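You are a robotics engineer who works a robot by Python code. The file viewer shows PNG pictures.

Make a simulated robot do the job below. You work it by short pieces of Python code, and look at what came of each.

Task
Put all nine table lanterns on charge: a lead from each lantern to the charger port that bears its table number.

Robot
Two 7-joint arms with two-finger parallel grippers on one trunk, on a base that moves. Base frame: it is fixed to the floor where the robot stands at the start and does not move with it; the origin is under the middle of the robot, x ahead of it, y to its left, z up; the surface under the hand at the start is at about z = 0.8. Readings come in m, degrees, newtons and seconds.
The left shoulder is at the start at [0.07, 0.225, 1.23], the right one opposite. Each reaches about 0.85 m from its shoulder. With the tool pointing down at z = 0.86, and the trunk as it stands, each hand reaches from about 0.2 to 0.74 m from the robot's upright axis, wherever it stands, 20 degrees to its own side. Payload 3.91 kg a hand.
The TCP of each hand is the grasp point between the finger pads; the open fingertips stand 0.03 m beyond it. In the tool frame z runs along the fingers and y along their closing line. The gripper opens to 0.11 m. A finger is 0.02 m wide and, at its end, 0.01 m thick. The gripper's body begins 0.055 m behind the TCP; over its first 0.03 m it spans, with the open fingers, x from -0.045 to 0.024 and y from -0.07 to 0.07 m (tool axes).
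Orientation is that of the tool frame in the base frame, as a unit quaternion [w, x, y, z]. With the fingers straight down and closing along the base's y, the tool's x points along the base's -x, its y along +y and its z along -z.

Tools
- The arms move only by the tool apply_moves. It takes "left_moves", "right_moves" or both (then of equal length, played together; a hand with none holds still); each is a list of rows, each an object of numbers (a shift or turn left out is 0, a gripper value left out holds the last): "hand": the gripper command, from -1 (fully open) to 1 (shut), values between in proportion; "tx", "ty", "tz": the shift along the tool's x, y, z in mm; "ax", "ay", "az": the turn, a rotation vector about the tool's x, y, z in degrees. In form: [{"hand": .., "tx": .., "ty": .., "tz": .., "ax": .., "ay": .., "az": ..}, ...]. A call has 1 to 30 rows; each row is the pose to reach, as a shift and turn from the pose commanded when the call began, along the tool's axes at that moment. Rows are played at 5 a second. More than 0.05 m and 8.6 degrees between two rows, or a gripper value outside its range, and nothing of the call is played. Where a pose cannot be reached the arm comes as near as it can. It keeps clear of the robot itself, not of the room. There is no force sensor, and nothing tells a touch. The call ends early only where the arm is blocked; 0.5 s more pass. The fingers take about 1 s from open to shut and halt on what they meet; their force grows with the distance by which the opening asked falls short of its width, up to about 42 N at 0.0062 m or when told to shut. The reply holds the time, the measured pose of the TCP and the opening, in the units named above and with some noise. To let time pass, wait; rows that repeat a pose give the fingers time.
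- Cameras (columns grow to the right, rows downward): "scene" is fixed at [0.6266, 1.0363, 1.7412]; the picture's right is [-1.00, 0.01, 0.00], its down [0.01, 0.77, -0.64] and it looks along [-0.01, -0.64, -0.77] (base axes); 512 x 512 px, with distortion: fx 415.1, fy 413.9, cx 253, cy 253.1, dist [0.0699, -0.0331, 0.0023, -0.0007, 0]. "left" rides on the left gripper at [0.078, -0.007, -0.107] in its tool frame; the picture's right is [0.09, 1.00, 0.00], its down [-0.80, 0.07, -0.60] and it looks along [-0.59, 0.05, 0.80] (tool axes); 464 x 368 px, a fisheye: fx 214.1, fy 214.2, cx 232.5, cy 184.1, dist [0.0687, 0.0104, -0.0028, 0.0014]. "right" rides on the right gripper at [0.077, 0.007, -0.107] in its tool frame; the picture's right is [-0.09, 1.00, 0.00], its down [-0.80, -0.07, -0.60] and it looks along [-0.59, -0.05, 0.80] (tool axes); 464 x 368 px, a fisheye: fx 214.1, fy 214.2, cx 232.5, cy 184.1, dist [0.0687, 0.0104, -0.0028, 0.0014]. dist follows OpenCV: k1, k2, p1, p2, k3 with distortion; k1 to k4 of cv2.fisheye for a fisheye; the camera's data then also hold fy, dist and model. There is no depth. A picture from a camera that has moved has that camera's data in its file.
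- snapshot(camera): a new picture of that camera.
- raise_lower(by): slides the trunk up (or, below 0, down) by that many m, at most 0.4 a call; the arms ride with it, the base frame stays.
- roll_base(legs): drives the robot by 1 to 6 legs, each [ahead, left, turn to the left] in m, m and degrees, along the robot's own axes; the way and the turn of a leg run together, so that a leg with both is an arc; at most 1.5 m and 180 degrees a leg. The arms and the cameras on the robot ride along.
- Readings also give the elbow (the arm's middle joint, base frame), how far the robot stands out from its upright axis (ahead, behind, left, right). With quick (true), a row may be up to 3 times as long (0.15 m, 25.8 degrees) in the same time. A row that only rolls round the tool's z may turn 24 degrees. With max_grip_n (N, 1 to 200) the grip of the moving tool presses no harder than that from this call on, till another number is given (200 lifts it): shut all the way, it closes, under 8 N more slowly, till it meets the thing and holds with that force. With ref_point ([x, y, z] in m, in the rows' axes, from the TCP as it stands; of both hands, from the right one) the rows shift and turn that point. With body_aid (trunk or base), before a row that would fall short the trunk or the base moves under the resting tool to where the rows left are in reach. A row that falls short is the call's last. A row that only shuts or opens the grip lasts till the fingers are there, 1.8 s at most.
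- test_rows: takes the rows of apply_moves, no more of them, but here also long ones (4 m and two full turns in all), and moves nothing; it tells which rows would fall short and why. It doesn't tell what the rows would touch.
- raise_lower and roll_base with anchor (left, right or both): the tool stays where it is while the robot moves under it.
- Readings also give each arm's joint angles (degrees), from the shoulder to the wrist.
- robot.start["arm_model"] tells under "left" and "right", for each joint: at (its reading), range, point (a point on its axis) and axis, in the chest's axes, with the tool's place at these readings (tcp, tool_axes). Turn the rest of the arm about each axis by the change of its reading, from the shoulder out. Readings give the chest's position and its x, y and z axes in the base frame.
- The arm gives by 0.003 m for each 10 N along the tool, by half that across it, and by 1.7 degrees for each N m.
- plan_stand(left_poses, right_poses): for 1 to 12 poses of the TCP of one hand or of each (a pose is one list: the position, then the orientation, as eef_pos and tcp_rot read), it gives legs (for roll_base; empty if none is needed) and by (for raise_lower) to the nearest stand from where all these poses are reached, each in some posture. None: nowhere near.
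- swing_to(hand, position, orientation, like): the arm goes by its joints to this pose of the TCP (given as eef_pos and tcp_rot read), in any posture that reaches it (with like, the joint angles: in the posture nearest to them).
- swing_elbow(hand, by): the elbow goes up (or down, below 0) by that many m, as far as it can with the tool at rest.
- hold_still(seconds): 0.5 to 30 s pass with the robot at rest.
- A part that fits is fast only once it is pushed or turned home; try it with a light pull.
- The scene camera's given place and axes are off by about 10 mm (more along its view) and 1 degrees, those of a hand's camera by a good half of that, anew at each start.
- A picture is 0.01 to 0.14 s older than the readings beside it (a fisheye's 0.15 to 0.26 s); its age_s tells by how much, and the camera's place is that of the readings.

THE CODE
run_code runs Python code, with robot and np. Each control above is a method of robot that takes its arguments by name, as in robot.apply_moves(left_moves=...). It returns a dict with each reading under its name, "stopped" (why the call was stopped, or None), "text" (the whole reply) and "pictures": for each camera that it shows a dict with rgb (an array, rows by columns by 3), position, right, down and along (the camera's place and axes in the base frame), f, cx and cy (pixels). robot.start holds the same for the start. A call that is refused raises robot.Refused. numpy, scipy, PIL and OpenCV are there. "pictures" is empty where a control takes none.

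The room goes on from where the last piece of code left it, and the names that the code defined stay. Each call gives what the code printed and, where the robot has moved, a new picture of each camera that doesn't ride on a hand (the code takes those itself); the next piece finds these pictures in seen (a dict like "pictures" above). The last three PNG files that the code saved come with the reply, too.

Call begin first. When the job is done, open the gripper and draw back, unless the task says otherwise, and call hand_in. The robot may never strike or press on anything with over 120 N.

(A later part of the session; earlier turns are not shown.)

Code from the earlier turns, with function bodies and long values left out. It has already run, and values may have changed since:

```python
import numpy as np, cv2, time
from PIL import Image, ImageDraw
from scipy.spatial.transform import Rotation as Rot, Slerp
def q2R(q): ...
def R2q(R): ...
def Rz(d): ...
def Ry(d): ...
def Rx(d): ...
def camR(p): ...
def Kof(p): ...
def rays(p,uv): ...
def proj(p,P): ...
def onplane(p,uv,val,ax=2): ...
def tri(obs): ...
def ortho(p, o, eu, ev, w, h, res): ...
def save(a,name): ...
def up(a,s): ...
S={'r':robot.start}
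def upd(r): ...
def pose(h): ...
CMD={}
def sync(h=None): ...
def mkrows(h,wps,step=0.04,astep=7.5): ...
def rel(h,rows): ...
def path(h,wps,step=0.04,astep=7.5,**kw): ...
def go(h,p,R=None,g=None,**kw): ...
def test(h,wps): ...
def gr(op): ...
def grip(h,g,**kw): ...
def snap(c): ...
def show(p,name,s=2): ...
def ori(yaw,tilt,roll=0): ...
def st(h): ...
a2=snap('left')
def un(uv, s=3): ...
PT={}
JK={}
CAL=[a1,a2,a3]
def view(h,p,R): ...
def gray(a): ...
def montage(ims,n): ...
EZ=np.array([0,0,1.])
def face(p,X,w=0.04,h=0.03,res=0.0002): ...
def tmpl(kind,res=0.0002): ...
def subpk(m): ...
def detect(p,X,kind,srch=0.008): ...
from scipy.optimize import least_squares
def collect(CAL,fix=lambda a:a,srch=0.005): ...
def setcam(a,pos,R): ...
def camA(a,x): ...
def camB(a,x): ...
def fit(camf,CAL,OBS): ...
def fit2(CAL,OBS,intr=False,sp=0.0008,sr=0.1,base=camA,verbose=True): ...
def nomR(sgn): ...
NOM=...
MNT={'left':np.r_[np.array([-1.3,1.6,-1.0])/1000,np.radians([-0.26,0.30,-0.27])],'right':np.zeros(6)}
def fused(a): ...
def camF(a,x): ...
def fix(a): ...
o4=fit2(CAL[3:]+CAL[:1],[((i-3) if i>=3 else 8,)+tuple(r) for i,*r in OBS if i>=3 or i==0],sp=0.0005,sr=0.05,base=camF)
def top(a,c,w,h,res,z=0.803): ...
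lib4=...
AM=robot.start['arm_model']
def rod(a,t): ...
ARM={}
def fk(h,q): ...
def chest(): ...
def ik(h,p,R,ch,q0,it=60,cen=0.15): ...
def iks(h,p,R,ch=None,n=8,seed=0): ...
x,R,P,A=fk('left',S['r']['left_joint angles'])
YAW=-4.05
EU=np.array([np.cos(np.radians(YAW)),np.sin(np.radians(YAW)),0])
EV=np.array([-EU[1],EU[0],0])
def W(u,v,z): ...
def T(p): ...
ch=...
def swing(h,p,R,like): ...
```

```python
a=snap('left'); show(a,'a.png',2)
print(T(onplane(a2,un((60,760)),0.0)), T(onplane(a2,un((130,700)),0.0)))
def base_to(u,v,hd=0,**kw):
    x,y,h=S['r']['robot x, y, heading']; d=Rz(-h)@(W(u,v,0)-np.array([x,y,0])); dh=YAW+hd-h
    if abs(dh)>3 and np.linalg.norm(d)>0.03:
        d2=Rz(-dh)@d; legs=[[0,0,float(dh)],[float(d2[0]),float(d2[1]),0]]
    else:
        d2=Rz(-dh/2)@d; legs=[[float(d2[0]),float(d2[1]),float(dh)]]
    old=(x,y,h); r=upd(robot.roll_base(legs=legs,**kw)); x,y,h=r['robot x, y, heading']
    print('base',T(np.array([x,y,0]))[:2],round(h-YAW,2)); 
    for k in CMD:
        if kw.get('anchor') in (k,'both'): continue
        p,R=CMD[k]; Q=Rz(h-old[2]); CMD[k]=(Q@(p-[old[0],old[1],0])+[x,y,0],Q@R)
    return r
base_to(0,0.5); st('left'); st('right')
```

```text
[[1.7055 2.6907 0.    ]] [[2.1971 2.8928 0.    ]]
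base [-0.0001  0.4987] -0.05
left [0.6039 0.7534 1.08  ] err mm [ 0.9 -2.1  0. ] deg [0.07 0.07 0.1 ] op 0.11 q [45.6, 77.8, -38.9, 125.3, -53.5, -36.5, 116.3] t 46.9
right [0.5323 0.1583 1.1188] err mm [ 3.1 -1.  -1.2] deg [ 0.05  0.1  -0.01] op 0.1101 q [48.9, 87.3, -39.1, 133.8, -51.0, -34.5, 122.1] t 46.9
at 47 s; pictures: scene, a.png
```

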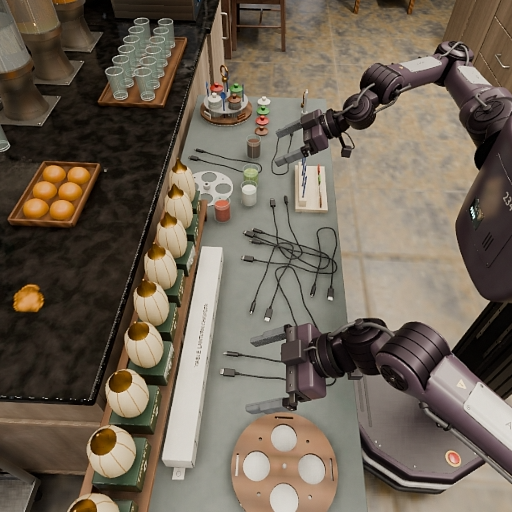

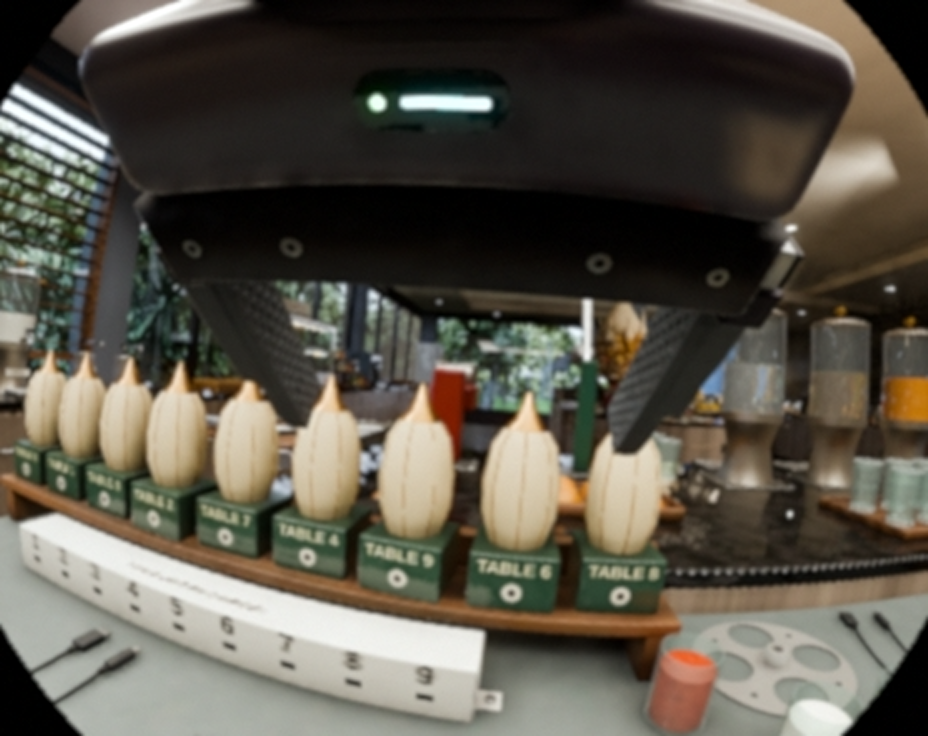

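```python
def O(yaw,tilt,roll=0): return ori(YAW+yaw,tilt,roll)
CL=[];CR=[]
def views(h,lst,out):
    for (u,v,z),o_ in lst:
        p=W(u,v,z);R=O(*o_); t=test(h,[(p,R)])
        if 'every row' not in t: print(u,v,z,o_,t[:120]); continue
        out.append(view(h,p,R)); st(h)
views('left',[((0.62,0.85,0.97),(0,45)),((0.65,0.9,0.94),(15,40)),((0.65,0.8,0.93),(0,35)),((0.65,0.85,0.93),(-35,40)),((0.64,0.7,0.93),(30,40)),((0.62,0.7,0.97),(0,50,30)),((0.62,0.7,0.97),(0,50,-30)),((0.64,0.66,0.89),(0,25)),((0.66,0.6,0.92),(0,15)),((0.64,0.7,0.96),(-40,60)),((0.64,0.6,0.93),(0,50)),((0.6,0.88,1.0),(0,55))],CL)
views('right',[((0.62,0.28,0.99),(0,45)),((0.65,0.3,0.94),(0,35)),((0.65,0.35,0.93),(35,40)),((0.65,0.48,0.93),(-30,40)),((0.62,0.42,0.97),(0,50,30)),((0.62,0.42,0.97),(0,50,-30)),((0.64,0.45,0.89),(0,25)),((0.66,0.45,0.92),(0,15)),((0.64,0.5,0.96),(40,60)),((0.64,0.52,0.93),(0,50)),((0.64,0.52,0.92),(45,30)),((0.55,0.45,0.95),(0,35)),((0.64,0.4,0.93),(-20,45)),((0.58,0.25,1.02),(0,55))],CR)
save(montage([a['rgb'][::-1,::-1] for a in CL],4),'a.png'); save(montage([a['rgb'][::-1,::-1] for a in CR],4),'b.png')
```

```text
left [0.6795 0.8041 0.9692] err mm [ 1.   0.  -0.8] deg [-0.08 -0.07  0.05] op 0.11 q [43.1, 65.7, -44.4, 98.4, -46.3, -30.3, 95.8] t 49.2
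left [0.7123 0.852  0.9411] err mm [0.4 0.2 1.1] deg [ 0.18 -0.06 -0.01] op 0.11 q [47.4, 57.0, -44.5, 83.3, -51.7, -38.3, 100.4] t 50.8
left [0.7074 0.7539 0.9304] err mm [2.5 1.8 0.4] deg [ 0.11 -0.17  0.24] op 0.11 q [51.0, 48.9, -47.4, 83.1, -58.5, -36.2, 96.0] t 52.5
left [0.7106 0.8041 0.9301] err mm [2.2 2.1 0.1] deg [-0.04  0.23  0.11] op 0.11 q [52.7, 55.5, -47.7, 69.8, -57.5, -0.8, 55.0] t 55.2
left [0.6925 0.6523 0.9291] err mm [ 4.7 -0.8 -0.9] deg [0.05 0.01 0.28] op 0.11 q [48.1, 25.1, -41.1, 80.7, -69.8, -77.4, 129.6] t 58.0
left [0.6688 0.6549 0.9698] err mm [ 0.9  0.4 -0.2] deg [ 0.27 -0.01  0.3 ] op 0.11 q [59.2, 53.2, -67.8, 105.1, -41.9, -48.7, 79.3] t 60.9
left [0.6688 0.6553 0.9701] err mm [0.9 0.8 0.1] deg [0.14 0.2  0.1 ] op 0.11 q [46.8, 50.0, -52.2, 105.0, -43.2, -51.9, 130.7] t 63.5
left [0.6862 0.6141 0.8901] err mm [1.2 0.9 0.1] deg [-0.08 -0.07  0.16] op 0.11 q [59.3, 29.4, -57.9, 73.0, -69.6, -42.6, 111.7] t 66.1
left [0.7034 0.551  0.9223] err mm [ 2.7 -0.9  2.3] deg [0.39 0.15 0.28] op 0.11 q [71.1, 11.1, -56.8, 47.0, -82.0, -40.8, 113.1] t 68.2
left [0.6898 0.6527 0.9608] err mm [ 2.  -0.4  0.8] deg [-0.01 -0.04  0.11] op 0.11 q [43.4, 56.4, -51.2, 92.2, -30.6, -1.4, 63.1] t 70.8
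left [0.6805 0.5546 0.93  ] err mm [-0.3  1.3  0. ] deg [ 0.31 -0.11  0.4 ] op 0.11 q [44.3, 32.3, -56.4, 94.8, -25.6, -62.0, 84.2] t 73.6
left [0.661  0.8378 0.9985] err mm [ 0.3  2.4 -1.5] deg [ 0.01 -0.08  0.05] op 0.11 q [26.8, 77.3, -34.4, 107.1, -29.3, -26.4, 92.3] t 76.8
right [0.6407 0.2372 0.9889] err mm [ 2.5  1.7 -1.1] deg [-0.13  0.19 -0.1 ] op 0.1101 q [52.2, 48.9, -49.5, 102.1, -59.6, -47.8, 110.0] t 79.4
right [0.6717 0.2542 0.9399] err mm [ 2.1  0.9 -0.1] deg [-0.06  0.05  0.06] op 0.1101 q [56.7, 37.6, -53.0, 84.3, -64.4, -45.4, 107.8] t 80.9
right [0.6772 0.3036 0.9294] err mm [ 4.1  0.4 -0.6] deg [-0.06  0.07  0.01] op 0.1101 q [55.6, 40.3, -55.6, 82.4, -53.5, -20.7, 72.6] t 82.9
right [0.6834 0.4336 0.9273] err mm [ 1.1  0.7 -2.7] deg [-0.1   0.01 -0.04] op 0.1101 q [54.5, 0.9, -51.0, 63.0, -50.1, -87.1, 121.2] t 86.1
right [0.6483 0.3753 0.9712] err mm [0.2 0.1 1.2] deg [-0.01  0.23 -0.07] op 0.1101 q [48.6, 29.6, -54.4, 98.9, -44.4, -67.5, 130.4] t 87.9
right [0.6499 0.3743 0.9694] err mm [ 1.8 -0.9 -0.6] deg [ 0.    0.42 -0.  ] op 0.1101 q [66.4, 32.8, -74.1, 97.4, -53.1, -58.6, 94.1] t 90.3
right [0.6733 0.4048 0.8898] err mm [ 3.1  1.1 -0.2] deg [-0.1   0.38 -0.2 ] op 0.1101 q [61.0, 12.0, -57.6, 62.5, -70.2, -51.5, 115.0] t 92.5
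right [0.6938 0.4035 0.9204] err mm [3.7 1.2 0.4] deg [-0.14  0.17 -0.13] op 0.1101 q [71.1, 2.2, -52.5, 39.2, -79.6, -46.9, 110.8] t 93.9
right [0.6785 0.4539 0.9592] err mm [ 4.8  0.3 -0.8] deg [-0.31  0.41 -0.01] op 0.1101 q [52.8, 32.8, -64.4, 90.2, -25.7, -23.7, 67.2] t 96.5
right [0.6765 0.4746 0.9293] err mm [ 1.4  1.1 -0.7] deg [-0.    0.41 -0.26] op 0.1101 q [50.1, 14.0, -64.7, 82.7, -17.6, -69.2, 82.0] t 98.6
right [0.6766 0.4735 0.9189] err mm [ 1.5 -0.  -1.1] deg [-0.07  0.42 -0.08] op 0.1101 q [55.6, 7.4, -41.7, 61.3, -67.9, -42.8, 61.5] t 100.8
right [0.5827 0.4125 0.9505] err mm [2.3 2.5 0.5] deg [-0.06  0.16  0.06] op 0.1101 q [27.3, -0.3, -19.7, 97.6, -80.7, -92.8, 100.2] t 103.8
right [0.6695 0.3559 0.9283] err mm [ 2.8  2.1 -1.7] deg [-0.03  0.27 -0.47] op 0.1101 q [48.9, 19.9, -53.3, 83.7, -46.3, -79.1, 112.1] t 105.4
right [0.5976 0.2089 1.0212] err mm [1.4 0.5 1.2] deg [ 0.08  0.43 -0.05] op 0.1101 q [41.4, 63.1, -43.4, 118.0, -45.2, -48.3, 105.1] t 107.4
at 107 s; pictures: scene, a.png, b.png
```

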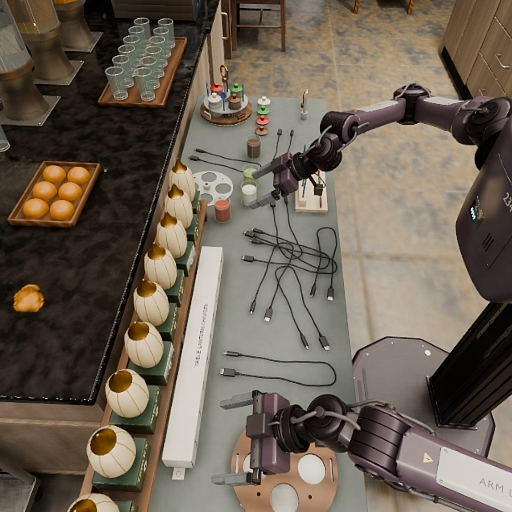

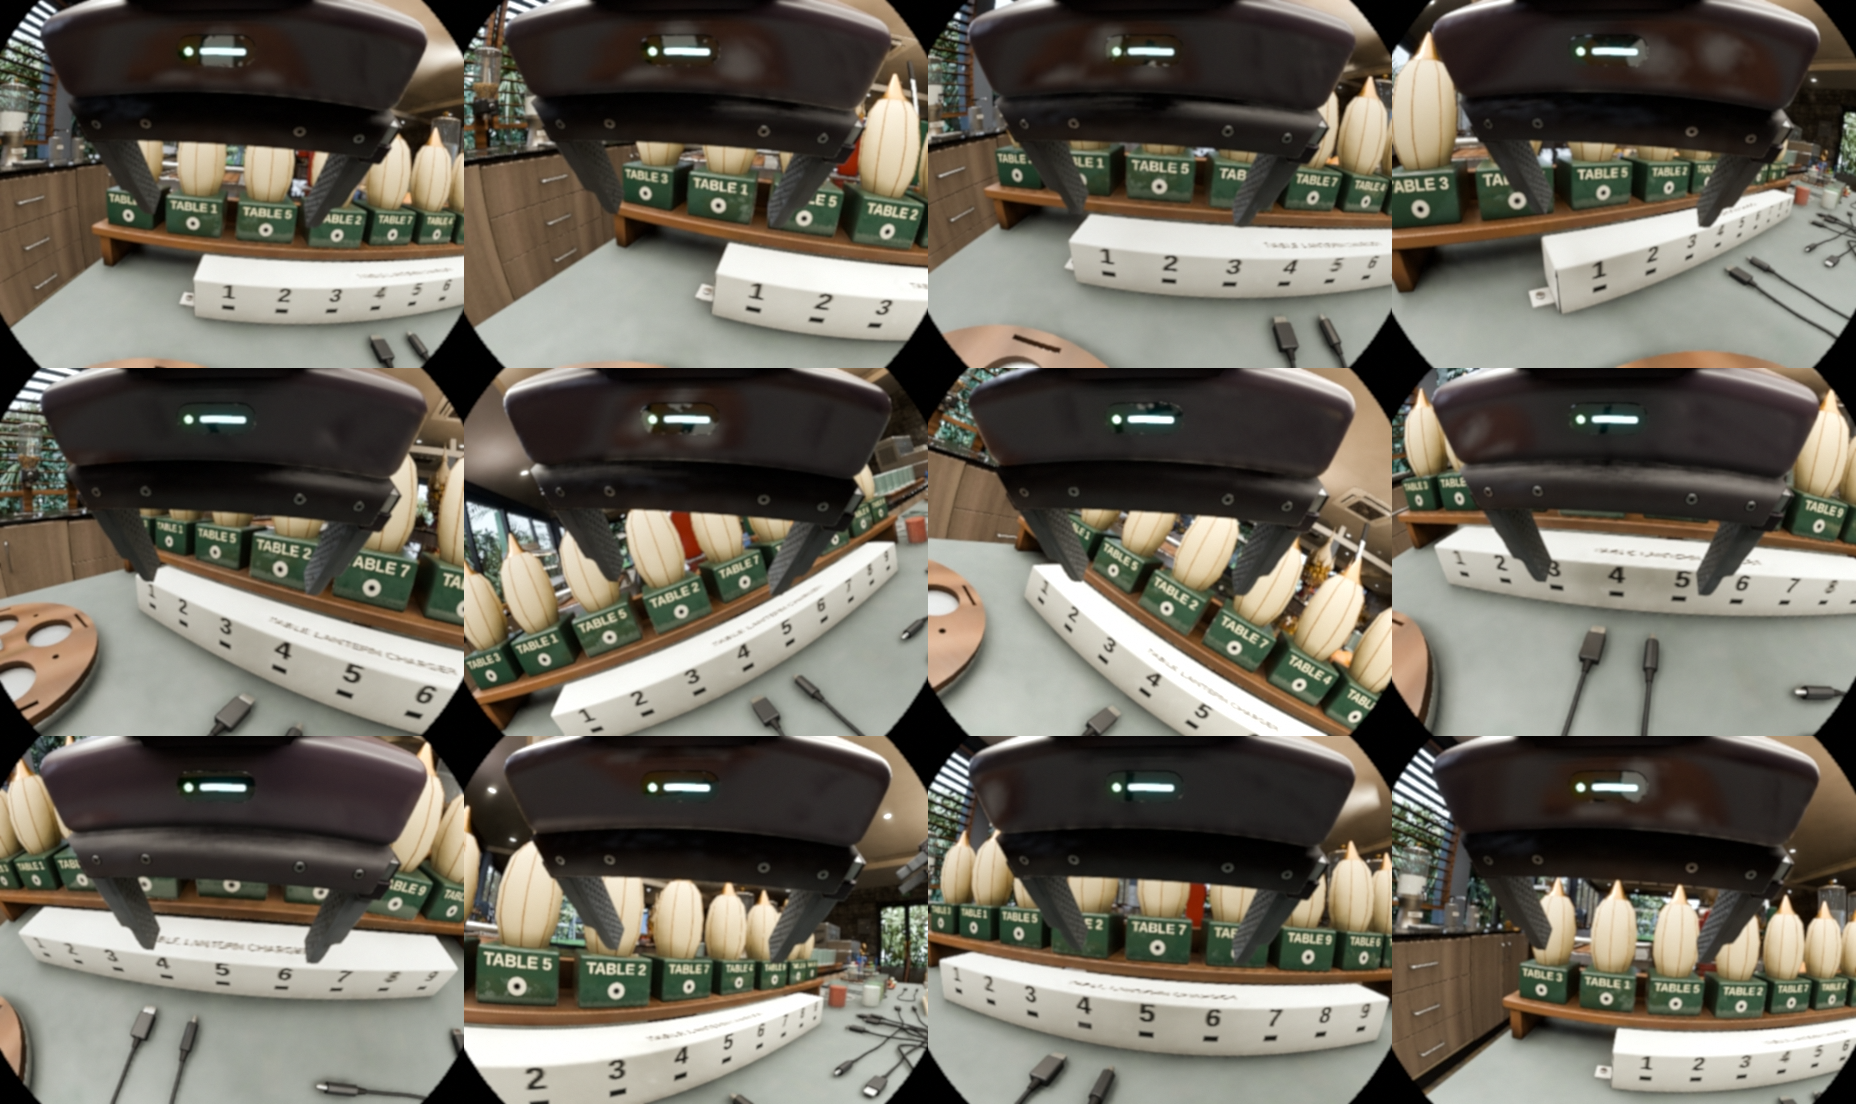

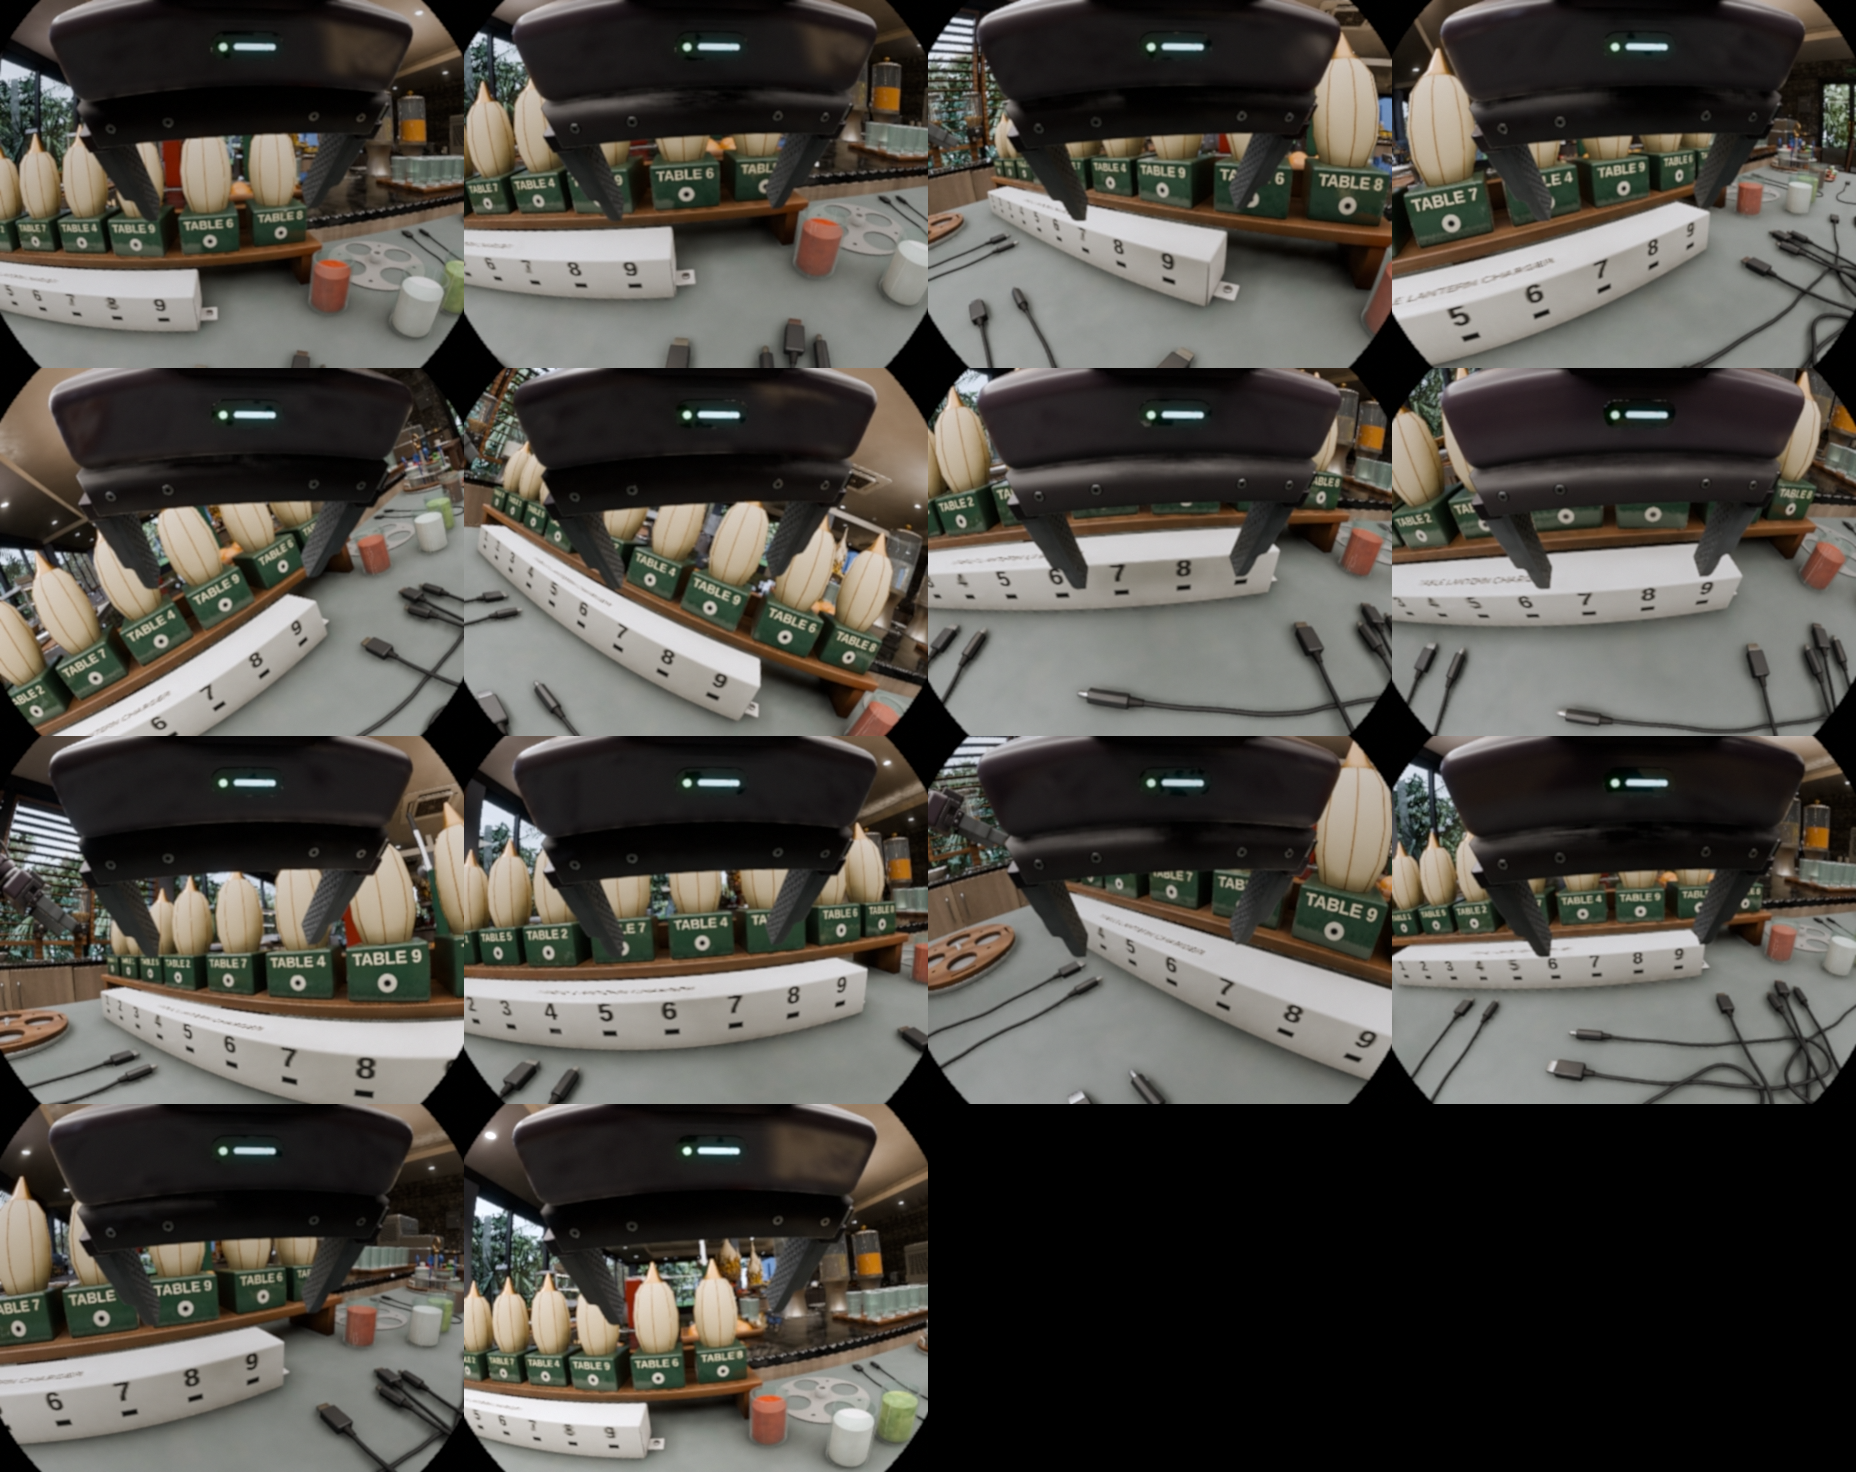

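```python
for k in PT: PT[k]=o4[1][('port',k)]
for k in JK:
    if k not in (3,1): JK[k]=o4[1][('jack',k)]
    else: JK[k][2]=0.8914
def collect(CAL,fix=lambda a:a,srch=0.005,thr=0.87):
    OBS=[]
    for i,a in enumerate(CAL):
        a=fix(a)
        for kind,D in (('port',PT),('jack',JK)):
            for k,X in D.items():
                uv=proj(a,X)
                if not(15<uv[0]<450 and 15<uv[1]<260) or np.hypot(*(uv-[232,184]))>205: continue
                d=X-a['position']
                if d@EU/np.linalg.norm(d)<0.6: continue
                uv,s,Y=detect(a,X,kind,srch)
                if s>thr: OBS.append((i,kind,k,uv,s))
    return OBS
ALL=CAL[3:]+CL+CR
OB=collect(ALL,fix,0.008,0.85); print(len(OB), np.bincount([o[0] for o in OB]))
def fit3(CAL,OBS,sp=0.0005,sr=0.05):
    n=len(CAL); jk=list(JK); FU=[fused(a) for a in CAL]
    I=np.array([o[0] for o in OBS]); UV=np.array([o[3] for o in OBS])
    def unpack(x):
        m={'left':x[:6],'right':x[6:12]}; pl=x[12:17]; zj=x[17]; J=x[18:36].reshape(9,2); d=x[36:].reshape(n,6)
        P={('port',k):pl[:3]+(5-k)*0.06*np.array([-np.sin(pl[3]),np.cos(pl[3]),0]) for k in range(1,10)}
        P.update({('jack',k):np.r_[J[j],zj] for j,k in enumerate(jk)})
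        cs=[]
        for a,dd in zip(FU,d):
            b=camA(a,m[a['h']]); cs.append(setcam(b,b['position']+dd[:3],Rot.from_rotvec(dd[3:]).as_matrix()@camR(b)))
        return m,P,d,cs
    def f(x):
        m,P,d,cs=unpack(x); X=np.array([P[(o[1],o[2])] for o in OBS]); e=np.zeros_like(UV)
        for i in range(n):
            if (I==i).any(): e[I==i]=proj(cs[i],X[I==i])-UV[I==i]
        return np.r_[e.ravel()/0.08,d[:,:3].ravel()/sp,np.degrees(d[:,3:]).ravel()/sr]
    x0=np.r_[MNT['left'],MNT['right'],PT[5],np.radians(YAW),0.06,0.8914,np.array([JK[k][:2] for k in jk]).ravel(),np.zeros(6*n)]
    s=least_squares(f,x0,loss='soft_l1',f_scale=2,x_scale=0.001,max_nfev=40)
    m,P,d,cs=unpack(s.x); e=s.fun[:2*len(OBS)].reshape(-1,2)*0.08
    print('rms',np.sqrt((e**2).mean()),np.median(abs(e)),'cost',s.cost,{k:(v[:3]*1000,np.degrees(v[3:])) for k,v in m.items()},'yaw',np.degrees(s.x[15]))
    print('view sd',d[:,:3].std(0)*1000,np.degrees(d[:,3:].std(0)))
    return m,P,d,cs,e
t0=time.time(); o5=fit3(ALL,OB); print(time.time()-t0)
MNT.update(o5[0])
for k in PT: PT[k]=o5[1][('port',k)]; JK[k]=o5[1][('jack',k)]
OB=collect(ALL,fix,0.004,0.87); print(len(OB), np.bincount([o[0] for o in OB]))
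o5=fit3(ALL,OB); MNT.update(o5[0])
for k in PT: PT[k]=o5[1][('port',k)]; JK[k]=o5[1][('jack',k)]; print(k,T(PT[k]),T(JK[k]))
print((o5[2][:,:3]*1000).round(1).T)
```

```text
255 [ 7  7  7 11 12 12 14 13  9  6  7  4  7  9  7  8  2  5 11  8  6  4  4  6  7  9  7  2  5 11  4 12  6  6]
rms 0.0461361147175663 0.02879530027057342 cost 144.727821121357 {'left': (array([-1.297 ,  1.2432,  0.5731]), array([-0.1551,  0.3633, -0.2559])), 'right': (array([ 3.4803, -3.0484, -3.0679]), array([-0.2872, -0.3967, -0.0514]))} yaw -4.069289363768581
view sd [0.5085 0.4837 0.4086] [0.0394 0.0253 0.0431]
44.999642848968506
260 [ 7  7  7 11 12 12 14 13  9  6  7  5  7  9  7  8  2  5 11  8  7  4  4  6  7  9  7  2  6 11  6 12  6  6]
rms 0.04574527475770537 0.028883772261281138 cost 147.0177011037424 {'left': (array([-1.2866,  1.2498,  0.534 ]), array([-0.161 ,  0.3625, -0.2566])), 'right': (array([ 3.4691, -3.0662, -3.1126]), array([-0.2968, -0.3935, -0.0475]))} yaw -4.070255125242127
view sd [0.5081 0.4791 0.4064] [0.0401 0.0258 0.0473]
1 [0.6861 0.8476 0.8227] [0.7665 0.9077 0.8908]
2 [0.6861 0.7876 0.8227] [0.7587 0.7077 0.8908]
3 [0.6861 0.7276 0.8227] [0.7664 1.0078 0.8908]
4 [0.6861 0.6676 0.8227] [0.7661 0.5075 0.8908]
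5 [0.686  0.6076 0.8227] [0.7661 0.8075 0.8908]
6 [0.686  0.5476 0.8227] [0.7587 0.3077 0.8908]
7 [0.686  0.4876 0.8227] [0.7662 0.6075 0.8908]
8 [0.686  0.4276 0.8227] [0.7661 0.2073 0.8908]
9 [0.686  0.3676 0.8227] [0.7577 0.4123 0.8908]
[[-0.2  0.9 -0.3 -0.4  0.3 -0.5  0.   1.1  0.1  0.1 -0.4 -0.3 -0.3 -0.4 -0.1  0.9 -0.4  0.4  1.  -0.7 -0.4  0.4 -0.3  0.1  0.1  0.1  0.4 -0.3 -1.
   0.4  0.2  0.9 -0.5 -0.3]
 [-0.6  1.  -0.4 -0.6  0.6  0.3  0.1  0.4  0.2  0.4 -0.6 -0.9 -0.   0.1 -0.3  0.1  0.1 -0.  -0.5  0.6 -0.3  0.5 -0.4 -0.1  1.3  0.2 -0.1  0.   0.2
  -0.4  0.1 -0.6  0.2 -0.4]
 [ 0.3  0.1 -0.2  0.6 -0.9  0.3  0.4 -0.5  0.1 -0.3 -0.3 -0.2 -0.1  0.1  0.3 -0.2  0.5 -0.  -0.2  0.3  0.2 -0.2  0.7  0.3 -0.3  0.4 -0.4 -0.2 -0.7
   0.   0.5 -0.7 -0.6  0.6]]
at 107 s; pictures: none, as the robot has not moved
```

```python
CS=o5[3]
for c in CS: c['fixed']=True
def grid(im,res,c0,c1,step,s0=-1,s1=-1,lab=1000):
    # c0,c1: coordinates at the centre; s0,s1: sign per px right/down
    I=Image.fromarray(im); d=ImageDraw.Draw(I); h,w=im.shape[:2]
    for ax,(c,s,n) in enumerate(((c0,s0,w),(c1,s1,h))):
        for k in range(int(np.floor((c-n*res/2)/step)),int(np.ceil((c+n*res/2)/step))+1):
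            x=n/2+s*(k*step-c)/res
            if ax==0: d.line([x,0,x,10],fill=(255,255,0)); d.text((x+2,10),'%d'%round(k*step*lab),fill=(255,0,0))
            else: d.line([0,x,10,x],fill=(255,255,0)); d.text((12,x-5),'%d'%round(k*step*lab),fill=(255,0,0))
    return np.array(I)
def ftop(a,u,v,z,w,h,res,step=0.01): return grid(ortho(a,W(u,v,z),-EV,-EU,w,h,res),res,v,u,step)
def ffront(a,u,v,z,w,h,res,step=0.01): return grid(ortho(a,W(u,v,z),-EV,-EZ,w,h,res),res,v,z,step)
c=CS[8+7]
im=face(c,PT[4]-EZ*0.0,0.04,0.09,0.0001); g=gray(im)[:,300:380].mean(1); dg=np.gradient(g); i=600+np.argmin(dg[600:800]); print('table z',PT[4][2]-(i-450)*0.0001)
save(montage([ffront(c,0.686,0.6676,0.825,0.07,0.07,0.0001,0.005),ftop(c,0.655,0.655,0.805,0.07,0.07,0.0001,0.005),ftop(CS[8+8],0.655,0.655,0.805,0.07,0.07,0.0001,0.005),ftop(CS[20+6],0.57,0.5,0.805,0.07,0.07,0.0001,0.005)],2),'a.png')
ims=[]
for k in [3,1,5,2,7,4,9,6,8]:
    cand=[(np.linalg.norm(CS[o[0]]['position']-JK[k])+2*abs((CS[o[0]]['position']-JK[k])@EV),o[0]) for o in OB if o[1]=='jack' and o[2]==k]
    c=CS[min(cand)[1]]; t=T(JK[k]); ims.append(ffront(c,t[0],t[1],0.905,0.1,0.09,0.0002))
save(montage(ims,3),'b.png')
```

```text
table z 0.8037262129763407
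at 107 s; pictures: a.png, b.png
```

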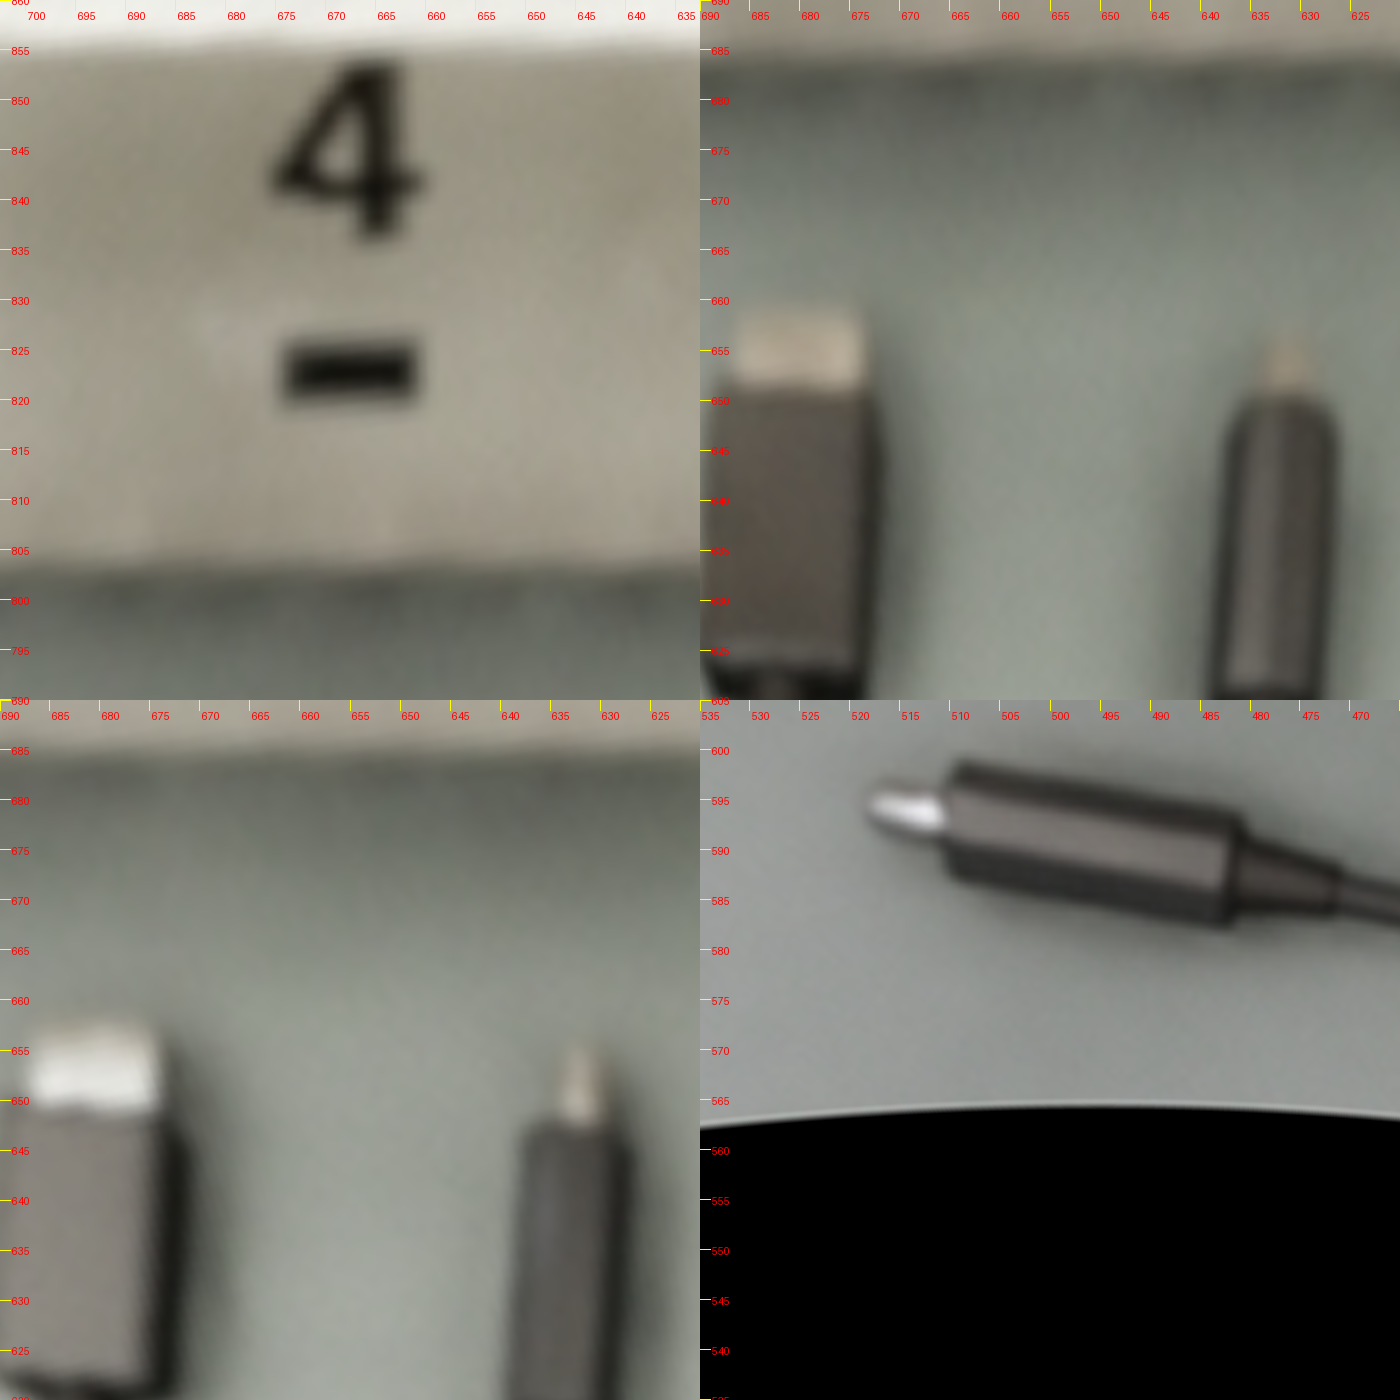

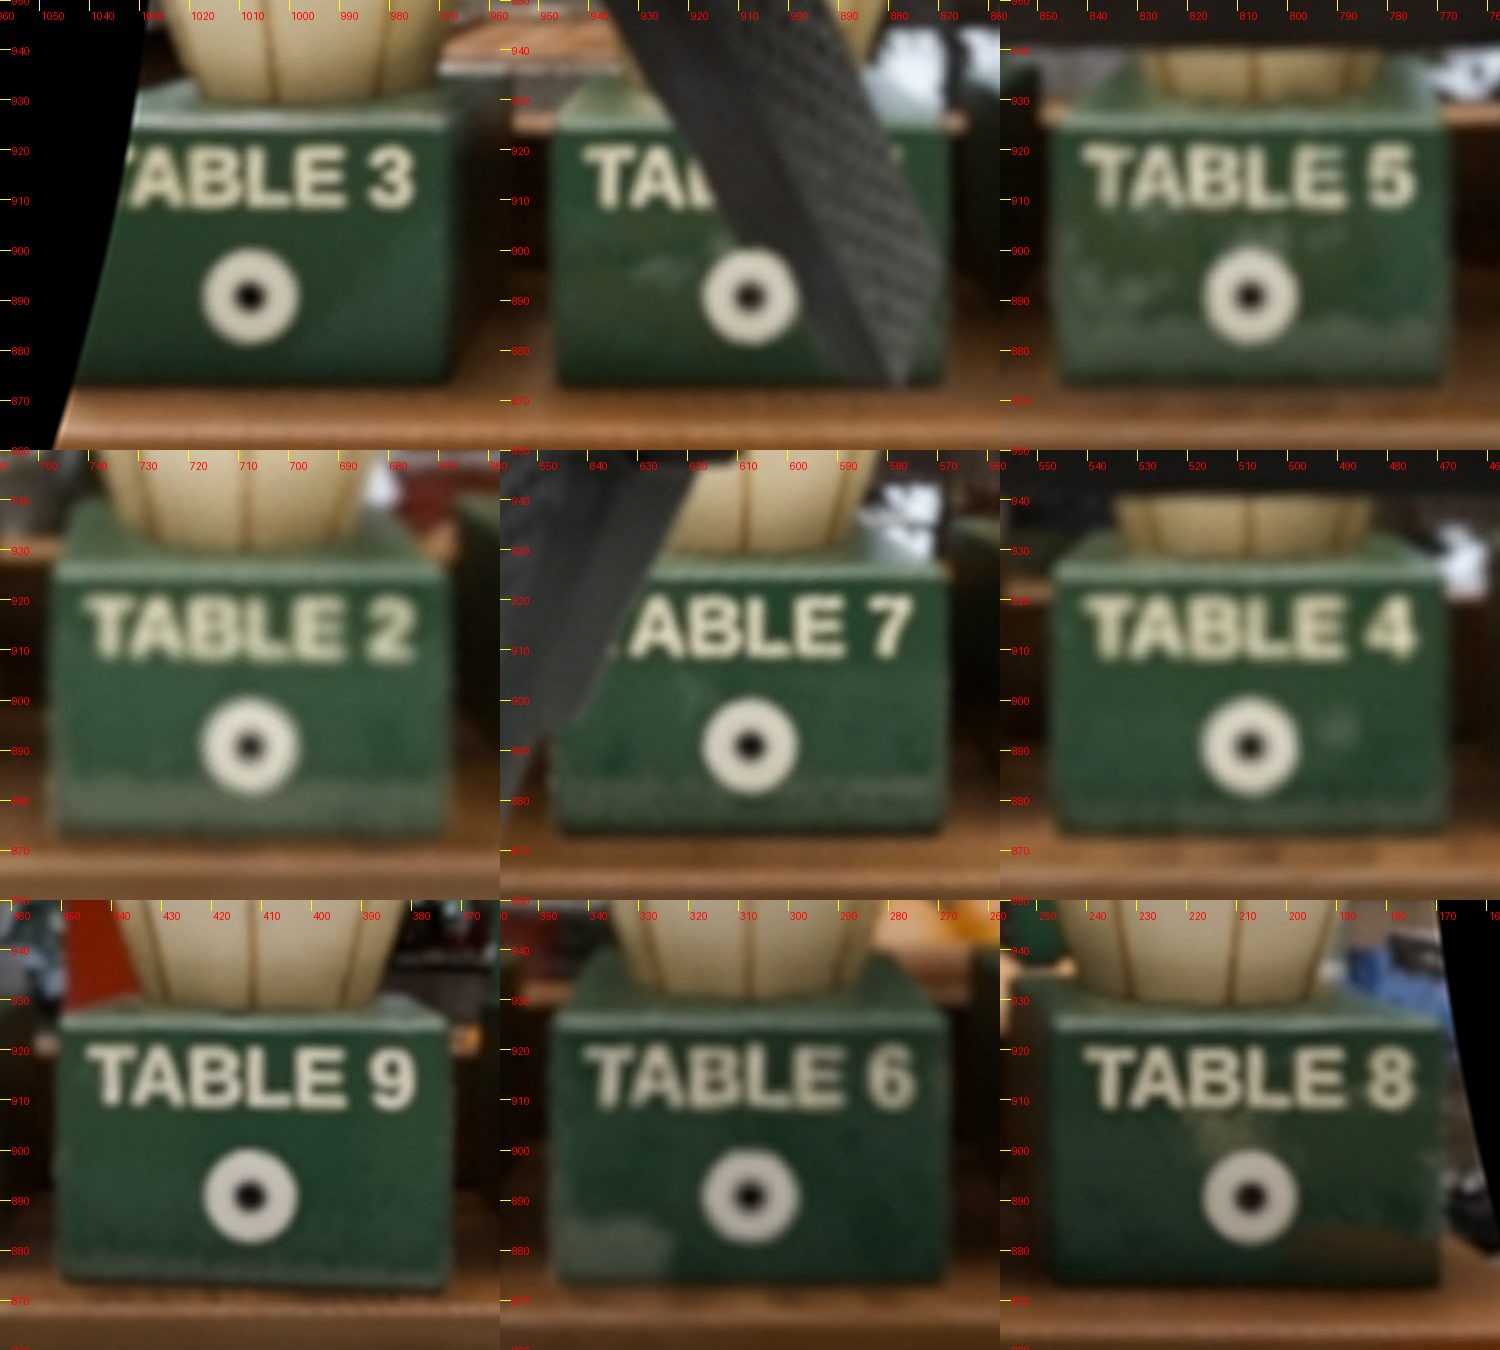

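```python
ZT=0.8027
def loc(a,jacks=False,thr=0.88,verbose=False,skip=()):
    b=fix(a); obs=[]
    for kind,D in (('port',PT),)+((('jack',JK),) if jacks else ()):
        for k,X in D.items():
            if (kind,k) in skip: continue
            uv=proj(b,X); d=X-b['position']
            if not(15<uv[0]<450 and 15<uv[1]<260) or np.hypot(*(uv-[232,184]))>205 or d@EU/np.linalg.norm(d)<0.55: continue
            uv,s,Y=detect(b,X,kind,0.003)
            if s>thr: obs.append((X,uv,kind,k))
    if not obs: b['n']=0; return b
    X=np.array([o[0] for o in obs]); UV=np.array([o[1] for o in obs])
    mk=lambda x:setcam(b,b['position']+x[:3],Rot.from_rotvec(x[3:]).as_matrix()@camR(b))
    s=least_squares(lambda x:np.r_[(proj(mk(x),X)-UV).ravel()/0.08,x[:3]/0.0005,np.degrees(x[3:])/0.04],np.zeros(6),loss='soft_l1',f_scale=2,x_scale=0.001)
    c=mk(s.x); c['n']=len(obs)
    if verbose: print('loc',[o[2][0]+str(o[3]) for o in obs],(s.x[:3]*1000).round(2),'res',abs(s.fun[:-6]).max().round(1)*0.08)
    return c
def camtool(h):
    t,Rn=NOM[h]; m=MNT[h]; return t+Rn@m[:3],Rn@Rot.from_rotvec(m[3:]).as_matrix()
def toolof(a):
    t,Rc=camtool(a['h']); R=camR(a)@Rc.T; return a['position']-R@t,R
def intool(a):
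    t,Rc=camtool(a['h']); return setcam(a,t,Rc)
PV=[]
views('left',[((0.62,0.68,0.93),(0,30)),((0.66,0.66,0.875),(-70,20)),((0.67,0.66,0.89),(0,5)),((0.645,0.66,0.87),(0,35))],PV)
PV=[loc(a,verbose=True) for a in PV]
FV=[]
for op in (0.11,0.07,0.04,0.02,0.0):
    grip('left',gr(op)); upd(robot.hold_still(seconds=0.5)); a=snap('left'); a['op']=S['r']['left_opening']; FV.append(a); print(a['op'])
grip('left',gr(0.04))
def pad(a,s,res=0.0001):
    b=intool(a); return grid(ortho(b,[0,s*a['op']/2,0.01],[1,0,0],[0,0,1],0.04,0.06,res),res,0,0.01,0.005,1,1)
save(montage([pad(a,s) for s in (1,-1) for a in FV[:4]],4),'a.png')
save(montage([ftop(a,0.635,0.66,ZT+0.006,0.08,0.08,0.0001,0.005) for a in PV],2),'b.png')
save(montage([up(a['rgb'][::-1,::-1][120:280,130:330],4) for a in FV[1:]],2),'c.png')
```

```text
left [0.6665 0.635  0.9304] err mm [0.  0.5 0.4] deg [ 0.34 -0.17  0.11] op 0.11 q [51.3, 33.7, -44.4, 86.4, -76.0, -50.5, 112.7] t 110.3
short [0.7053 0.6219 0.8853] [0.705  0.6117 0.875 ]
t: 112.8
left_eef_pos: [0.7053, 0.6219, 0.8853]
left_tcp_rot: [0.146, 0.584, 0.794, -0.088]
left_opening: 0.1087
left_joint angles: [70.2, 19.8, -58.3, 36.9, -76.6, -14.6, 28.2]
left_elbow: [0.4008, 0.783, 1.1424]
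right_eef_pos: [0.5942, 0.2088, 1.0229]
right_tcp_rot: [0.46, 0.032, 0.887, -0.016]
right_opening: 0.1101
right_joint angles: [41.5, 62.7, -43.6, 117.4, -44.9, -48.4, 104.6]
right_elbow: [0.1786, -0.0004, 1.1276]
left joints allow a turn about the tool's z of: [250.0, -160.0]
trunk travel left (down, up): [-0.725, 0.215]
robot x, y, heading: [0.0348, 0.498, -4.0]
stands out: [0.73, 0
Traceback (most recent call last):
  File "code19", line 26, in <module>
    views('left',[((0.62,0.68,0.93),(0,30)),((0.66,0.66,0.875),(-70,20)),((0.67,0.66,0.89),(0,5)),((0.645,0.66,0.87),(0,35))],PV)
    ~~~~~^^^^^^^^^^^^^^^^^^^^^^^^^^^^^^^^^^^^^^^^^^^^^^^^^^^^^^^^^^^^^^^^^^^^^^^^^^^^^^^^^^^^^^^^^^^^^^^^^^^^^^^^^^^^^^^^^^^^^^^^
  File "code16", line 8, in views
    out.append(view(h,p,R)); st(h)
               ~~~~^^^^^^^
  File "code7", line 4, in view
    go(h,p,R); upd(robot.hold_still(seconds=0.5)); a=snap(h); a['cmd']=CMD[h]; a['q']=S['r'][h+'_joint angles']; return a
    ~~^^^^^^^
RuntimeError: short
at 113 s; pictures: scene
```

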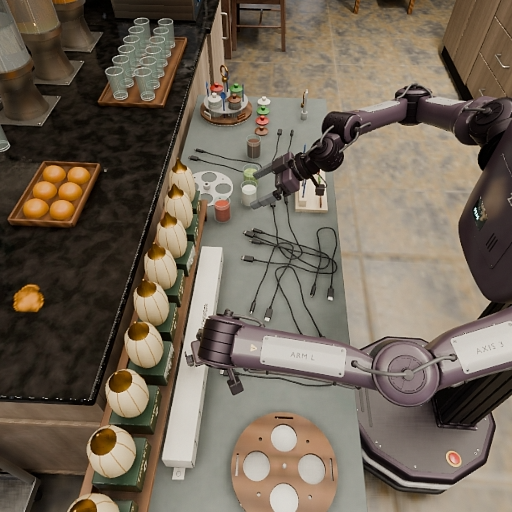

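```python
print(S['r']['stopped'], S['r']['text'][-400:])
go('left',CMD['left'][0]+W(-0.02,0,0.06)); st('left'); sync('left')
a=loc(view('left',W(0.62,0.66,0.95),O(0,35)),jacks=True,verbose=True); st('left'); show(a,'a.png',2)
```

```text
None 7, -43.6, 117.4, -44.9, -48.4, 104.6]
right_elbow: [0.1786, -0.0004, 1.1276]
left joints allow a turn about the tool's z of: [250.0, -160.0]
trunk travel left (down, up): [-0.725, 0.215]
robot x, y, heading: [0.0348, 0.498, -4.0]
stands out: [0.73, 0.265, 0.384, 0.564]
chest position: [0.0308, 0.4976, 1.231]
chest axes: [[0.9975, -0.0701, 0.0017], [0.0701, 0.9975, -0.0004], [-0.0017, 0.0005, 1.0]]
left [0.6867 0.6162 0.9358] err mm [ 1.4 -7.1 -9.5] deg [-0.72  1.37 -1.59] op 0.1098 q [73.3, 26.2, -61.7, 51.3, -82.7, -9.6, 38.8] t 113.6
loc ['p1', 'p2', 'p3', 'p4', 'p5', 'p6', 'p7', 'p8', 'j3', 'j1', 'j2', 'j7', 'j9'] [ 0.06  0.23 -0.3 ] res 0.07200000000000001
left [0.6672 0.6137 0.9497] err mm [ 2.1 -0.9 -0.3] deg [-0.31  0.32  0.1 ] op 0.1098 q [60.7, 37.9, -59.1, 91.5, -70.1, -45.6, 121.1] t 116.6
at 117 s; pictures: scene, a.png
```

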